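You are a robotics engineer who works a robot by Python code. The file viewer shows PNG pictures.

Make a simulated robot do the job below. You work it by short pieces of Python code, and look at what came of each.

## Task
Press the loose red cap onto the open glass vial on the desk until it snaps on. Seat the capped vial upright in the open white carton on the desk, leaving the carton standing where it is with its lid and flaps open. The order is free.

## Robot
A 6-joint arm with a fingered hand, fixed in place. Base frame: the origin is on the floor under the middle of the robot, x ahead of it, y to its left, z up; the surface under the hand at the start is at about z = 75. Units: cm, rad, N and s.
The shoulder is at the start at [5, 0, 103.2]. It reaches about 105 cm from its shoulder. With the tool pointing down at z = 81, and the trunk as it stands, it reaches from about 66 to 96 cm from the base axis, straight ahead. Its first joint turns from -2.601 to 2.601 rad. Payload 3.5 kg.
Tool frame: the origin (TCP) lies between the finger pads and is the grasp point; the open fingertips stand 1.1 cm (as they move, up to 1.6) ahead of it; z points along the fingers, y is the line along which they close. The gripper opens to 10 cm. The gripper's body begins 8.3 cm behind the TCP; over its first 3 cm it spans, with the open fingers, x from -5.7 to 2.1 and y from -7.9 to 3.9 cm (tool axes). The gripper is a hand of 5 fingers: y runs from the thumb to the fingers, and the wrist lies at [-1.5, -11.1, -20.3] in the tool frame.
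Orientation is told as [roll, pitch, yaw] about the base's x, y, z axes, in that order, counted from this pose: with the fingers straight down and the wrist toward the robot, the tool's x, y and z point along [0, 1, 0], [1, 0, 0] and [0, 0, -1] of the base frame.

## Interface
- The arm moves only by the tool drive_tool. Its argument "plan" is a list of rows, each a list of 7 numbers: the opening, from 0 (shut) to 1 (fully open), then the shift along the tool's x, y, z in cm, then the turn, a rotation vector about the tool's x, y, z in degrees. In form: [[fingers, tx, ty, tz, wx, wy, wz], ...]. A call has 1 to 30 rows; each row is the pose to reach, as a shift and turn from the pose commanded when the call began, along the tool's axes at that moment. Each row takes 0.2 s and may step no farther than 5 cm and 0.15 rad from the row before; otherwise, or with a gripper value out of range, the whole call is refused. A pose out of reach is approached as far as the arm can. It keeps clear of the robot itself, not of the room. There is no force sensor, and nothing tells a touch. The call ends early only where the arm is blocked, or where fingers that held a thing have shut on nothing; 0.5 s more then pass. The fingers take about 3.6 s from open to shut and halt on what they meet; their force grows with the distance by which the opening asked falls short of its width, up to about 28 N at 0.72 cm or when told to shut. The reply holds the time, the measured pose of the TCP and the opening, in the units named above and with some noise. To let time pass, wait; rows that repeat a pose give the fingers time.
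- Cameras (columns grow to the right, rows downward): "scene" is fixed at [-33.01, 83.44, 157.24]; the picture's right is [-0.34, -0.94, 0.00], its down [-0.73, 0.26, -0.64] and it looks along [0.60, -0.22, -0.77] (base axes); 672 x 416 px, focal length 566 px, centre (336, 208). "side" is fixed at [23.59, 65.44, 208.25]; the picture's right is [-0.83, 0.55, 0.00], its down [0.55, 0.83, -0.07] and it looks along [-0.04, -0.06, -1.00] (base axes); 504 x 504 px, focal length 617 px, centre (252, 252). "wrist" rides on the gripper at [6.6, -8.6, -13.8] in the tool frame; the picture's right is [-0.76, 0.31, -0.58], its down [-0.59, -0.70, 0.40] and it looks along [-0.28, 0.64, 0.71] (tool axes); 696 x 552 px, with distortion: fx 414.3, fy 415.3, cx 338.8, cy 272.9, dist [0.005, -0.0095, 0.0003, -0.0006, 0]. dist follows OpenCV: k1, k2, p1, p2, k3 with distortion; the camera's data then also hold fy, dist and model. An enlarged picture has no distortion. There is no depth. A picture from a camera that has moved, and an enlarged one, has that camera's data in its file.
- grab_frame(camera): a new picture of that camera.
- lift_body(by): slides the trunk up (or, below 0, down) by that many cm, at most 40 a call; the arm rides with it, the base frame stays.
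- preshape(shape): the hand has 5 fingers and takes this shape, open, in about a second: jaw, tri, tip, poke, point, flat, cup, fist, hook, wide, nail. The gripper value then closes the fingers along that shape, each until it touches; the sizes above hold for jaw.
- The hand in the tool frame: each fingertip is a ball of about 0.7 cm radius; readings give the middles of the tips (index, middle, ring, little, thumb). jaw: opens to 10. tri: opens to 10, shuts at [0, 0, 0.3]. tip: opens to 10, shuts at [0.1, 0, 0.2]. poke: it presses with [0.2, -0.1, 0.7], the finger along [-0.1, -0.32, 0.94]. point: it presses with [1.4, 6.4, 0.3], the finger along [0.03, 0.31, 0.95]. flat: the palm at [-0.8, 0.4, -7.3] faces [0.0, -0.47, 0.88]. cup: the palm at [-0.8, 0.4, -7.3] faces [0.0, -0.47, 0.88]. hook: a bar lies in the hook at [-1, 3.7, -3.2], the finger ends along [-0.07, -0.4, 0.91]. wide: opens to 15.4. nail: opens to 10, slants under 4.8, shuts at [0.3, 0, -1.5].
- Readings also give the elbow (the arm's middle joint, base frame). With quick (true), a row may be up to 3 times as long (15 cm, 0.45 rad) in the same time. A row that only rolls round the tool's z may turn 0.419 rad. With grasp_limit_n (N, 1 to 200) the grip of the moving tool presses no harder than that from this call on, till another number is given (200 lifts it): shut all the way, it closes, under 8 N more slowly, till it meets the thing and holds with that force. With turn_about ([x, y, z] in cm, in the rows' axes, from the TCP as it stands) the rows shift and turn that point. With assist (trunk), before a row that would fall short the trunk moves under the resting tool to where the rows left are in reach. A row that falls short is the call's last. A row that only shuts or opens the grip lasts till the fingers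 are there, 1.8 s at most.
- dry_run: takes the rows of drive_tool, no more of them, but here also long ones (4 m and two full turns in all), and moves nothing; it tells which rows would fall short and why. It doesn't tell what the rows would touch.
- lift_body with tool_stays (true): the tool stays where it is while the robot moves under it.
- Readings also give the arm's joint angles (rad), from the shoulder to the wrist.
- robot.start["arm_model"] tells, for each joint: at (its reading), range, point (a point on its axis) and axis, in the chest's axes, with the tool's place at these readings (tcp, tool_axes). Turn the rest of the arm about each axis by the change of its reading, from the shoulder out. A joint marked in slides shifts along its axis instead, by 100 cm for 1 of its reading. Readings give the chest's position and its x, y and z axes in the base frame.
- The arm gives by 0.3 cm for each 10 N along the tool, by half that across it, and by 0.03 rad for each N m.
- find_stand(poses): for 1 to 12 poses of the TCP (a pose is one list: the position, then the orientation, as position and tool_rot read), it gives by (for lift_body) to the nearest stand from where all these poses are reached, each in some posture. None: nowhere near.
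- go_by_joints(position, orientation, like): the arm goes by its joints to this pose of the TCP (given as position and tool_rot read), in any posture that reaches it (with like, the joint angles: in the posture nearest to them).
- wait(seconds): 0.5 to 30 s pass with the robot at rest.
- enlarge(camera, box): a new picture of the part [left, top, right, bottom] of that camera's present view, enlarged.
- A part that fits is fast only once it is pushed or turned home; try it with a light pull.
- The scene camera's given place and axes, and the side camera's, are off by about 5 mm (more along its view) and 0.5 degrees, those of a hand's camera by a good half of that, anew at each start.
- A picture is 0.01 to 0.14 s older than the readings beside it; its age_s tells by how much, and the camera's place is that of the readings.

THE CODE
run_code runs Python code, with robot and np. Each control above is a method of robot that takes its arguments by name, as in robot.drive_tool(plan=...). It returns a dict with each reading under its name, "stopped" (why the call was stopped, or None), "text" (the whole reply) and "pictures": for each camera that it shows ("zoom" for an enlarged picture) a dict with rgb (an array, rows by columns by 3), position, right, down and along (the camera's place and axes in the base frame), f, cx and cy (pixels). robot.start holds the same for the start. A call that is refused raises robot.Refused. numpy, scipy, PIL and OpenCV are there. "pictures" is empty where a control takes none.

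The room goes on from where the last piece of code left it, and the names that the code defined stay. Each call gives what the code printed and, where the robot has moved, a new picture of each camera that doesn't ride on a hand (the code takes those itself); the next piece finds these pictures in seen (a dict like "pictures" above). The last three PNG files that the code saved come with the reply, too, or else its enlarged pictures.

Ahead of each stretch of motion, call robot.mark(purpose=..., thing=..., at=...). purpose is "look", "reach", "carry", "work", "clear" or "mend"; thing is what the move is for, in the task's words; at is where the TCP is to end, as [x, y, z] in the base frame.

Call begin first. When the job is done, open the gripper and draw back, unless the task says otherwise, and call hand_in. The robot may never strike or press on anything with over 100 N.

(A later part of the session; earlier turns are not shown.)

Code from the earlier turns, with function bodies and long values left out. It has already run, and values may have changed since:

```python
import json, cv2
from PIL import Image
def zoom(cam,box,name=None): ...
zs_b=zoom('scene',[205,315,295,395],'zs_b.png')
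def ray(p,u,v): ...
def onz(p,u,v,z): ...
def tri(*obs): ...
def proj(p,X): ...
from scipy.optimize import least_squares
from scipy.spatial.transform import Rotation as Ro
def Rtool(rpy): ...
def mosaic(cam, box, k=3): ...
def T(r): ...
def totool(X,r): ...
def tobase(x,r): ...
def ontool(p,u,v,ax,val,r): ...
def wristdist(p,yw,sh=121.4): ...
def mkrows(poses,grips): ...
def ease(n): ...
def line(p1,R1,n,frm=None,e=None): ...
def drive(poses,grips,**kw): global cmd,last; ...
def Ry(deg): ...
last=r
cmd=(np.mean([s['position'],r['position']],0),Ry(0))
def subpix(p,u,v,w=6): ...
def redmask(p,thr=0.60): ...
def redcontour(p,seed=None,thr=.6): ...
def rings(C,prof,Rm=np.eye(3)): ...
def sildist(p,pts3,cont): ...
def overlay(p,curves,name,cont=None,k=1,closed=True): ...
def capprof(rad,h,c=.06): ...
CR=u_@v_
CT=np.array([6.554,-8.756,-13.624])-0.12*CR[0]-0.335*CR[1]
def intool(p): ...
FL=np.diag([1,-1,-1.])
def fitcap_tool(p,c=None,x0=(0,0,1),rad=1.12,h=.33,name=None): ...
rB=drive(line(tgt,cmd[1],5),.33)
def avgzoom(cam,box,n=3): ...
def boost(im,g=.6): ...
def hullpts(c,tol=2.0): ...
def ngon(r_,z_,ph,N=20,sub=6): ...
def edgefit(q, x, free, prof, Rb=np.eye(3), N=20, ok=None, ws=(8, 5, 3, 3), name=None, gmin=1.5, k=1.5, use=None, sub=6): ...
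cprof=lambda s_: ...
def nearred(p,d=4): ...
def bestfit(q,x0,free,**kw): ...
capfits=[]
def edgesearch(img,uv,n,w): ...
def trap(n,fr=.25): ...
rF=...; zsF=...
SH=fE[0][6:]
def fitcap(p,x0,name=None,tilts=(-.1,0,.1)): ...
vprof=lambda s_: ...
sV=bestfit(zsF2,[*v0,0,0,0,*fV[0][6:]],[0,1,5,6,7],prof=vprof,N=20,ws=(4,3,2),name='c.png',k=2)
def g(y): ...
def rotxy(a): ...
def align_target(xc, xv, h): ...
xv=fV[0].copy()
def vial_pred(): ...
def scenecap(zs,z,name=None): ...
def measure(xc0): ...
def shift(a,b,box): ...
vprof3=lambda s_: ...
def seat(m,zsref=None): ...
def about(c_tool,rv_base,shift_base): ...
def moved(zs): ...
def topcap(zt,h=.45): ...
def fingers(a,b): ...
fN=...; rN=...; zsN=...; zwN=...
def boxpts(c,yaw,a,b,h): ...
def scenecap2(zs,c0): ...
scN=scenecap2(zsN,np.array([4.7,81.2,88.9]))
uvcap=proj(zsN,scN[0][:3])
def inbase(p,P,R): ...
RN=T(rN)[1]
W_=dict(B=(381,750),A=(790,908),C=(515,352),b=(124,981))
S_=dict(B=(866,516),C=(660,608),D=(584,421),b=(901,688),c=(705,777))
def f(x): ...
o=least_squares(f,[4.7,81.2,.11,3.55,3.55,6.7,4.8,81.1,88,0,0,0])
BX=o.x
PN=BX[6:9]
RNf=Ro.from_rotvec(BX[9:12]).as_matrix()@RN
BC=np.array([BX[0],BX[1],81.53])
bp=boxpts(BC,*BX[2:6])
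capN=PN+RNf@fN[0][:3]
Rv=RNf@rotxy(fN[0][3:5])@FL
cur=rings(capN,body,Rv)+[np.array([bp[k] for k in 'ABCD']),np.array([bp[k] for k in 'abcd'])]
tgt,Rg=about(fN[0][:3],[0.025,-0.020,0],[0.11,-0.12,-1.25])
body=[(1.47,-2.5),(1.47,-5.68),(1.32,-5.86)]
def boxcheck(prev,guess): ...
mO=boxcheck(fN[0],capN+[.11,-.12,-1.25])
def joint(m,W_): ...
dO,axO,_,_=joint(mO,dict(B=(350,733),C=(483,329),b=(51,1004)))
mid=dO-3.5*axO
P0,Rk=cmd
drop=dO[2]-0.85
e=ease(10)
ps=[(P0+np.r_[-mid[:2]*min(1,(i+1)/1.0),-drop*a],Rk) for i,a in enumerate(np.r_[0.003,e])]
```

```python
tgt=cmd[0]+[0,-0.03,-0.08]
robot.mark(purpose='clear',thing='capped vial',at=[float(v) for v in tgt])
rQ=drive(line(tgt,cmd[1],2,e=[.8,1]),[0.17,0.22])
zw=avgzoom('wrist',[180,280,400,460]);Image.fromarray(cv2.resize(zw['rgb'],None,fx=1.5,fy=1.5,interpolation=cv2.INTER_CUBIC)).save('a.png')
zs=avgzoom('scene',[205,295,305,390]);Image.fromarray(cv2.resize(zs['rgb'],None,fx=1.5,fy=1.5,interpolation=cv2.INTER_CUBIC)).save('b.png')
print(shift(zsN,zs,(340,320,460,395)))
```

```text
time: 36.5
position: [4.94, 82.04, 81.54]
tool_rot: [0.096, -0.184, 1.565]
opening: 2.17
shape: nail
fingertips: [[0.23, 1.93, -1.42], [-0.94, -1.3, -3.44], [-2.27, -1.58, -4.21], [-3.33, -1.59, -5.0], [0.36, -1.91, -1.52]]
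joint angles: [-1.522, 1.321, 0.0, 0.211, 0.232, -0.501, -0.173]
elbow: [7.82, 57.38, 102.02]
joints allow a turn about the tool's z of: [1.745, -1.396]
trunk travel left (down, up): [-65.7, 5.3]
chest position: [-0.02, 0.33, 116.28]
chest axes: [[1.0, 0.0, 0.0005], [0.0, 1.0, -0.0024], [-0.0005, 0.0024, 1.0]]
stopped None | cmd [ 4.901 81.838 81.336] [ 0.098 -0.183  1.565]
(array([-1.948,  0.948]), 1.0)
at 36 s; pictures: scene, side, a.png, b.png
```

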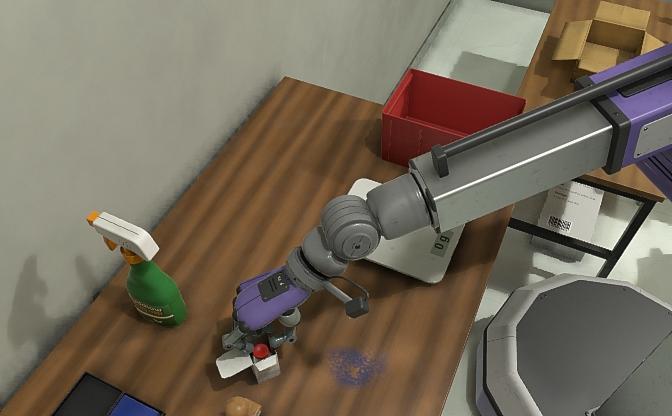

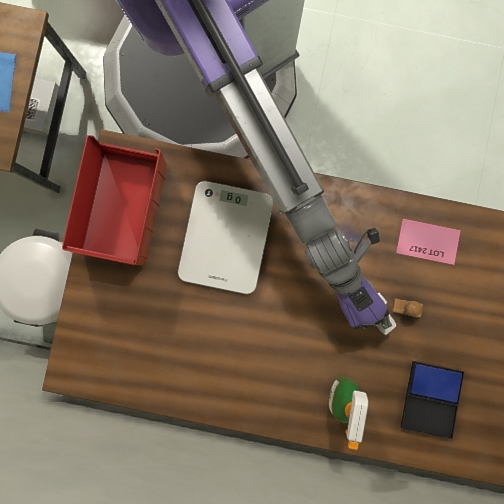

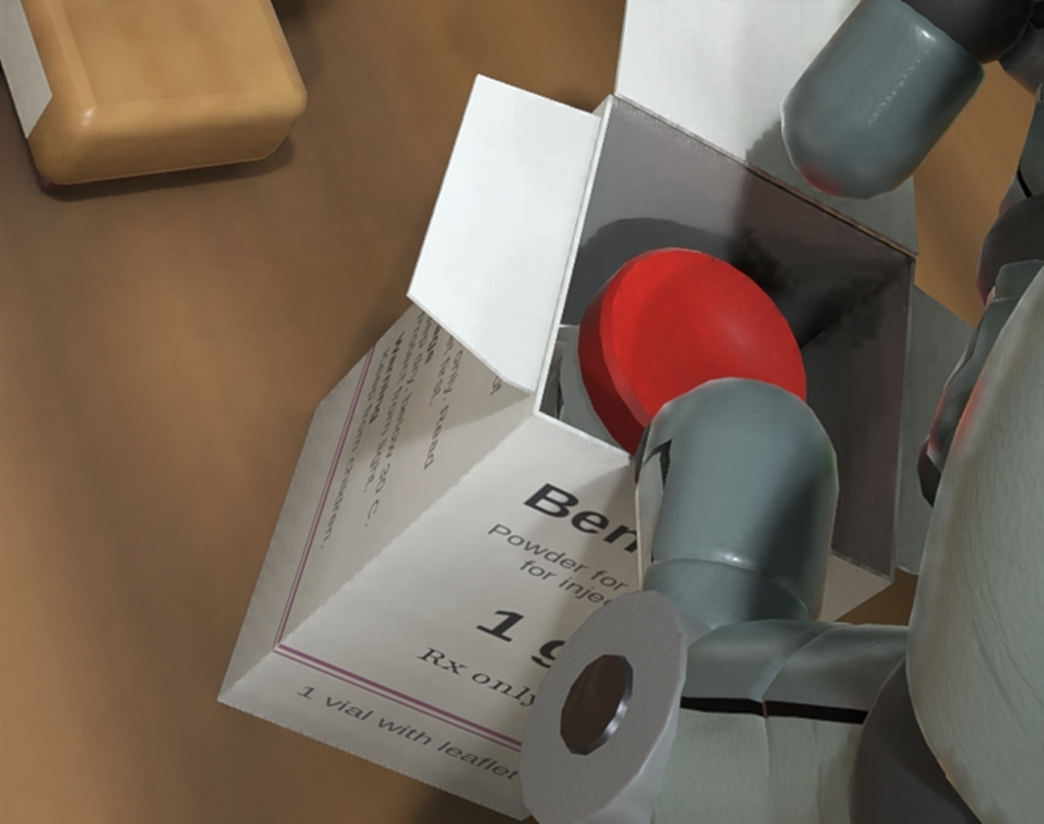

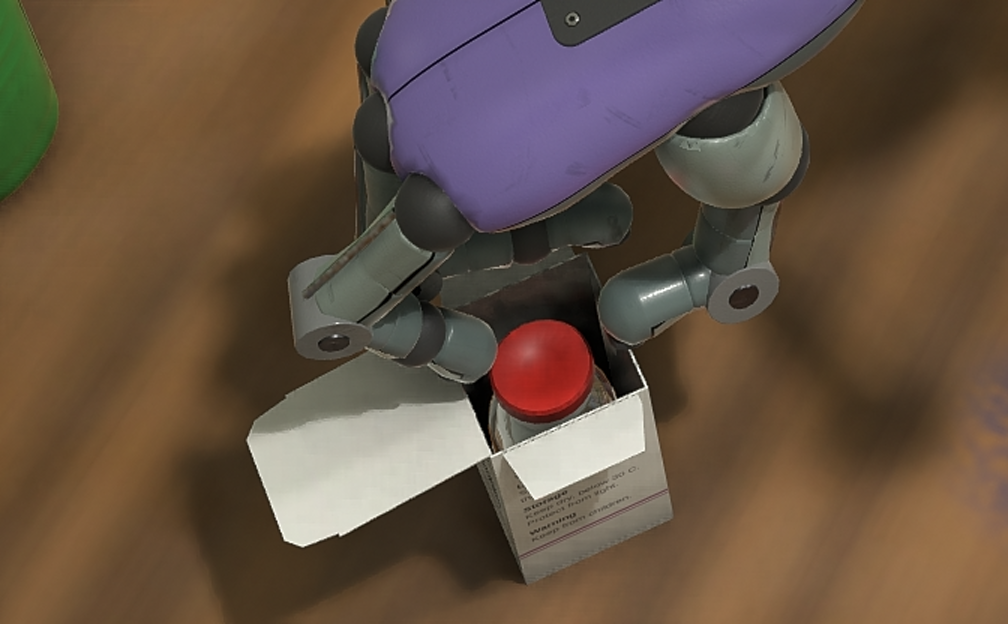

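```python
n=14;tgt=np.array([5.0,71.0,95.0]);P0=cmd[0];ps=line(tgt,Ry(90),n);e=ease(n);Pm=P0+[0,0,10]
ps=[((1-a)**2*P0+2*a*(1-a)*Pm+a*a*tgt,R) for (p,R),a in zip(ps,e)]
gr=[.22,.22,.22]+list(np.linspace(.3,1,n-3))
q=robot.dry_run(plan=mkrows(ps,gr));print(q['text'])
robot.mark(purpose='clear',thing='capped vial',at=[float(v) for v in tgt])
rR=drive(ps,gr)
zs=avgzoom('scene',[205,315,295,395]);Image.fromarray(cv2.resize(zs['rgb'],None,fx=1.5,fy=1.5,interpolation=cv2.INTER_CUBIC)).save('a.png')
zt=avgzoom('side',[340,275,420,355]);Image.fromarray(cv2.resize(zt['rgb'],None,fx=1.5,fy=1.5,interpolation=cv2.INTER_CUBIC)).save('b.png')
try:
    a=scenecap2(zs,BC-[0,0,1]);b=scenecap2(zt,BC-[0,0,1])
    X,e_=tri((zs,*proj(zs,a[0][:3])),(zt,*proj(zt,b[0][:3])));print('cap top',X,e_,'tilt',a[0][3:5],'expected z about',81.53-6.9+.05+5.87)
except Exception as ex: print(ex)
```

```text
every row is in reach
fingertips at the last pose, as now bent (base frame): [[4.8, 72.8, 96.5], [6.0, 69.6, 98.5], [7.4, 69.2, 99.3], [8.4, 69.3, 100.1], [4.8, 69.0, 96.6]]
time: 39.8
position: [4.99, 70.92, 95.08]
tool_rot: [0.003, -0.004, 1.567]
opening: 7.96
shape: nail
fingertips: [[0.11, 5.09, 0.11], [-0.92, -1.23, -3.2], [-2.39, -1.73, -4.15], [-3.3, -1.47, -4.89], [-0.05, -5.12, 0.22]]
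joint angles: [-1.543, 1.555, 0.0, 0.115, 0.023, -0.906, -0.031]
elbow: [6.59, 49.4, 115.69]
joints allow a turn about the tool's z of: [2.269, -2.269]
trunk travel left (down, up): [-65.7, 5.3]
chest position: [-0.03, 0.31, 116.28]
chest axes: [[1.0, 0.0, 0.0006], [0.0, 1.0, -0.0022], [-0.0006, 0.0022, 1.0]]
stopped None | cmd [ 5. 71. 95.] [0.    0.    1.571]
cap top [ 4.652 81.313 80.955] [0.06, 0.06] tilt [-0.022 -0.026] expected z about 80.55
at 40 s; pictures: scene, side, a.png, b.png
```

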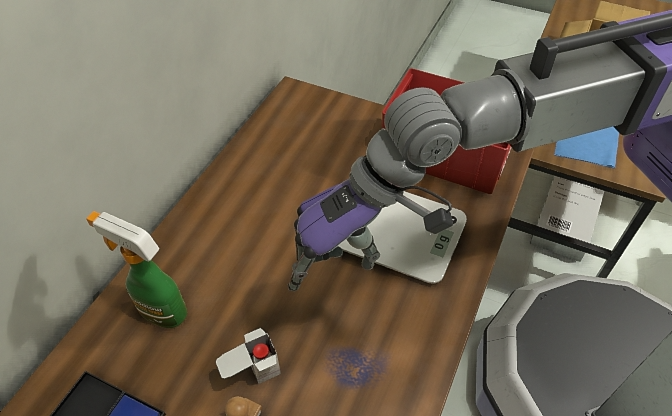

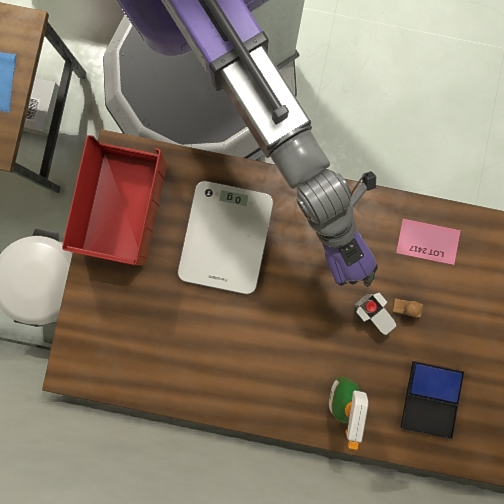

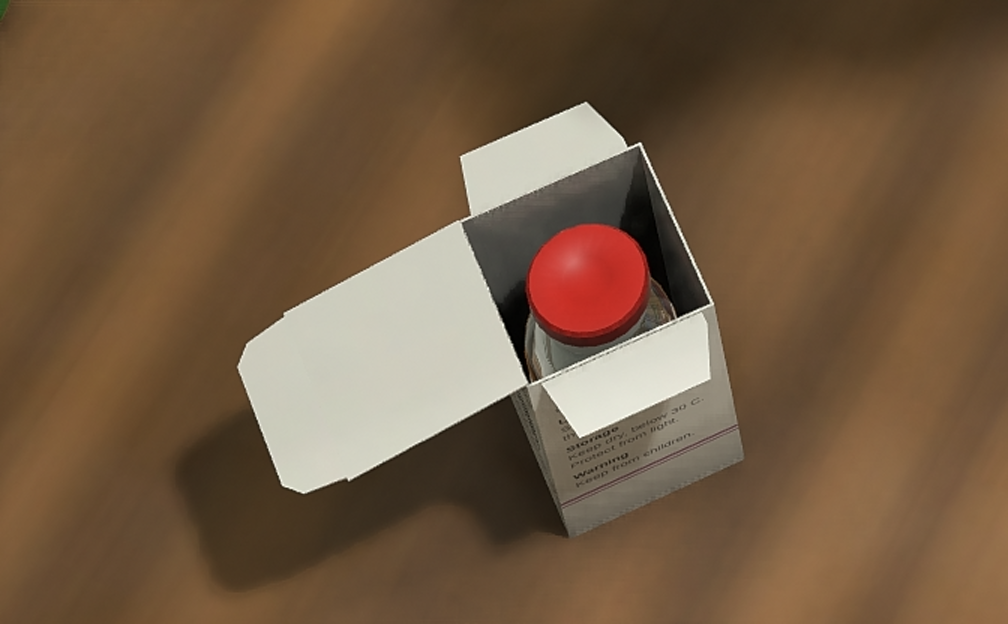

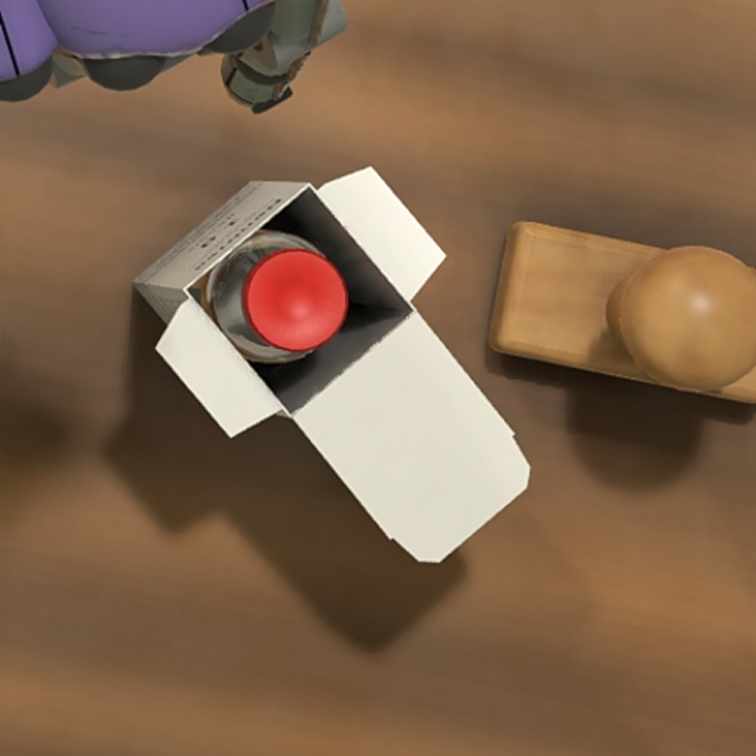

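```python
def capworld(p,r,guess_base,name):
    P,R=T(r);up=R.T@[0,0,1.];x0=[*(R.T@(np.array(guess_base)-P)),np.arcsin(up[1]),-np.arcsin(up[0])]
    fc=fitcap(p,x0,name,tilts=(0,));print('cap top',P+R@fc[0][:3],'axis',R@rotxy(fc[0][3:5])@FL[:,2],fc[1:3]);return fc
fQ=capworld(zw,rQ,[4.8,82,80.9],'a.png')
uv=proj(robot.grab_frame(camera='wrist')['pictures']['wrist'],[4.8,82,80.9]);print(uv)
zR=avgzoom('wrist',[int(uv[0]-45),int(uv[1]-32),int(uv[0]+45),int(uv[1]+39)])
fR=capworld(zR,rR,[4.8,82,80.9],'b.png')
print('vial top on desk, robot frame',tobase(xv[:3],rF),' cap top on desk',tobase(capfits[1][0][:3],rB), 'rim',tobase(RNf.T@(BC-PN),rN),'carton h',BX[5])
zR2=avgzoom('wrist',[int(uv[0]-110),int(uv[1]-70),int(uv[0]+70),int(uv[1]+90)]);Image.fromarray(zR2['rgb']).save('c.png')
```

```text
cap top [ 4.858 82.24  81.133] axis [-0.007 -0.005  1.   ] (0.12, 137)
[274.832 285.784]
cap top [ 4.849 82.063 81.101] axis [-0.005 -0.007  1.   ] (0.15, 228)
vial top on desk, robot frame [38.77  77.526 80.444]  cap top on desk [ 6.351 53.03  75.367] rim [ 4.851 81.975 81.621] carton h 6.933732031582172
at 40 s; pictures: a.png, b.png, c.png
```

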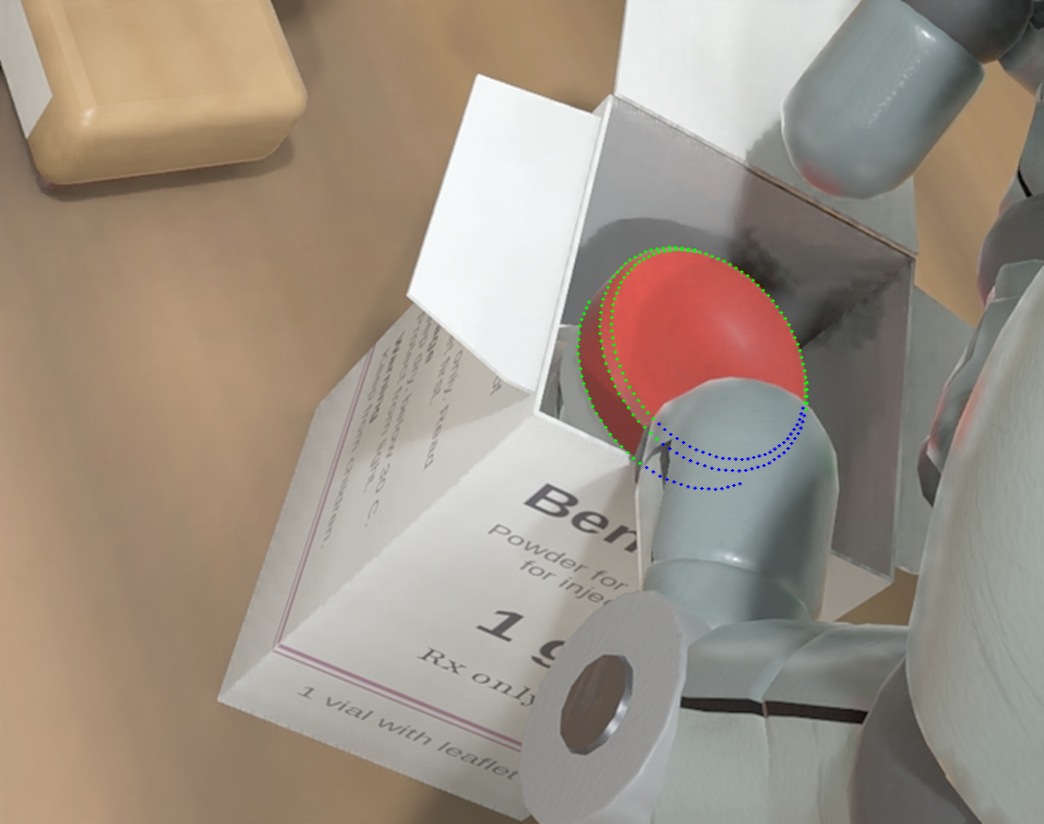

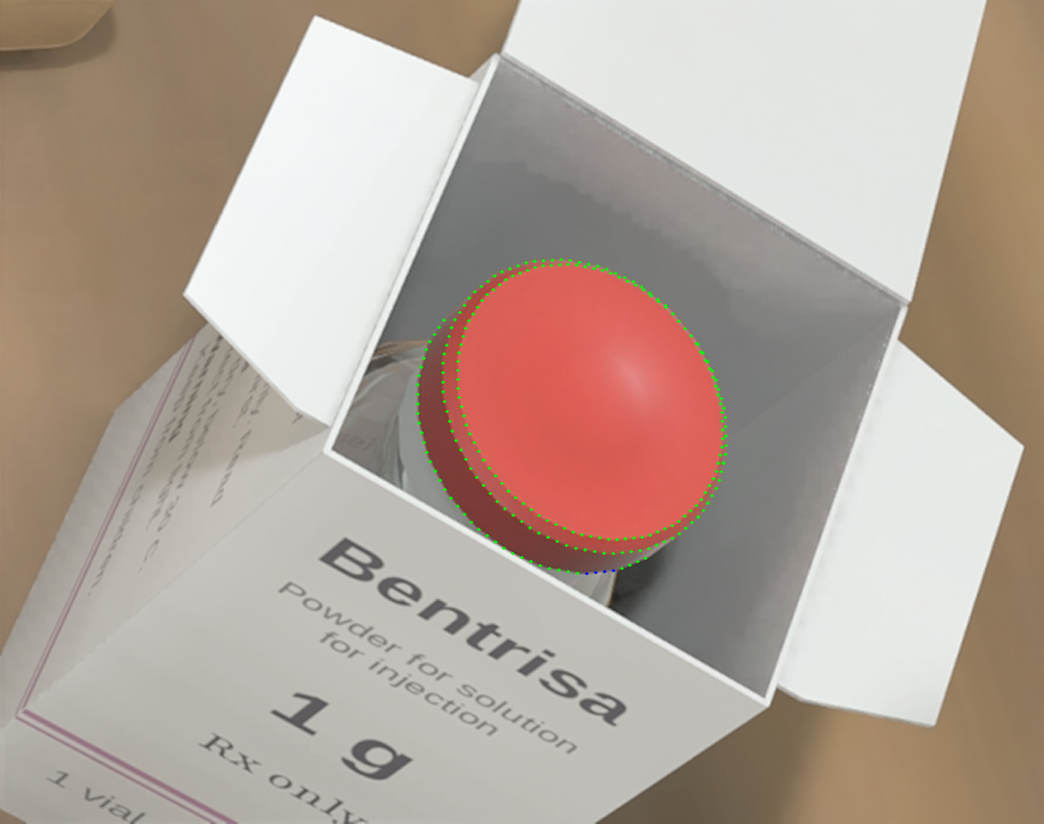

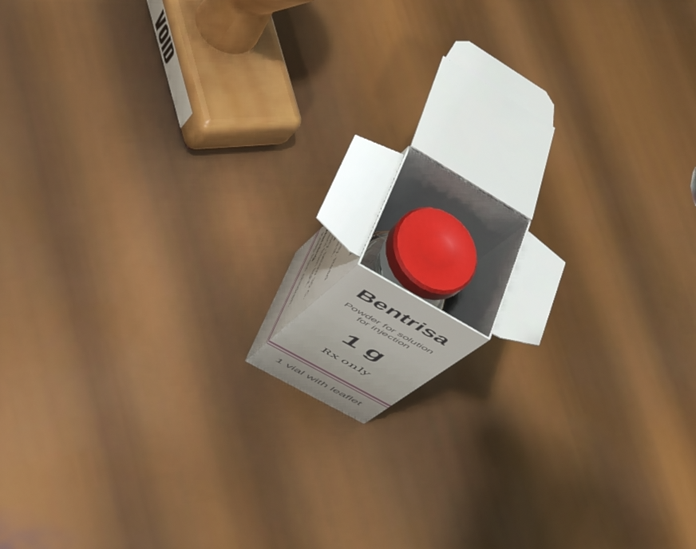

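Request:
hand_in()

```text
Handed in.
```

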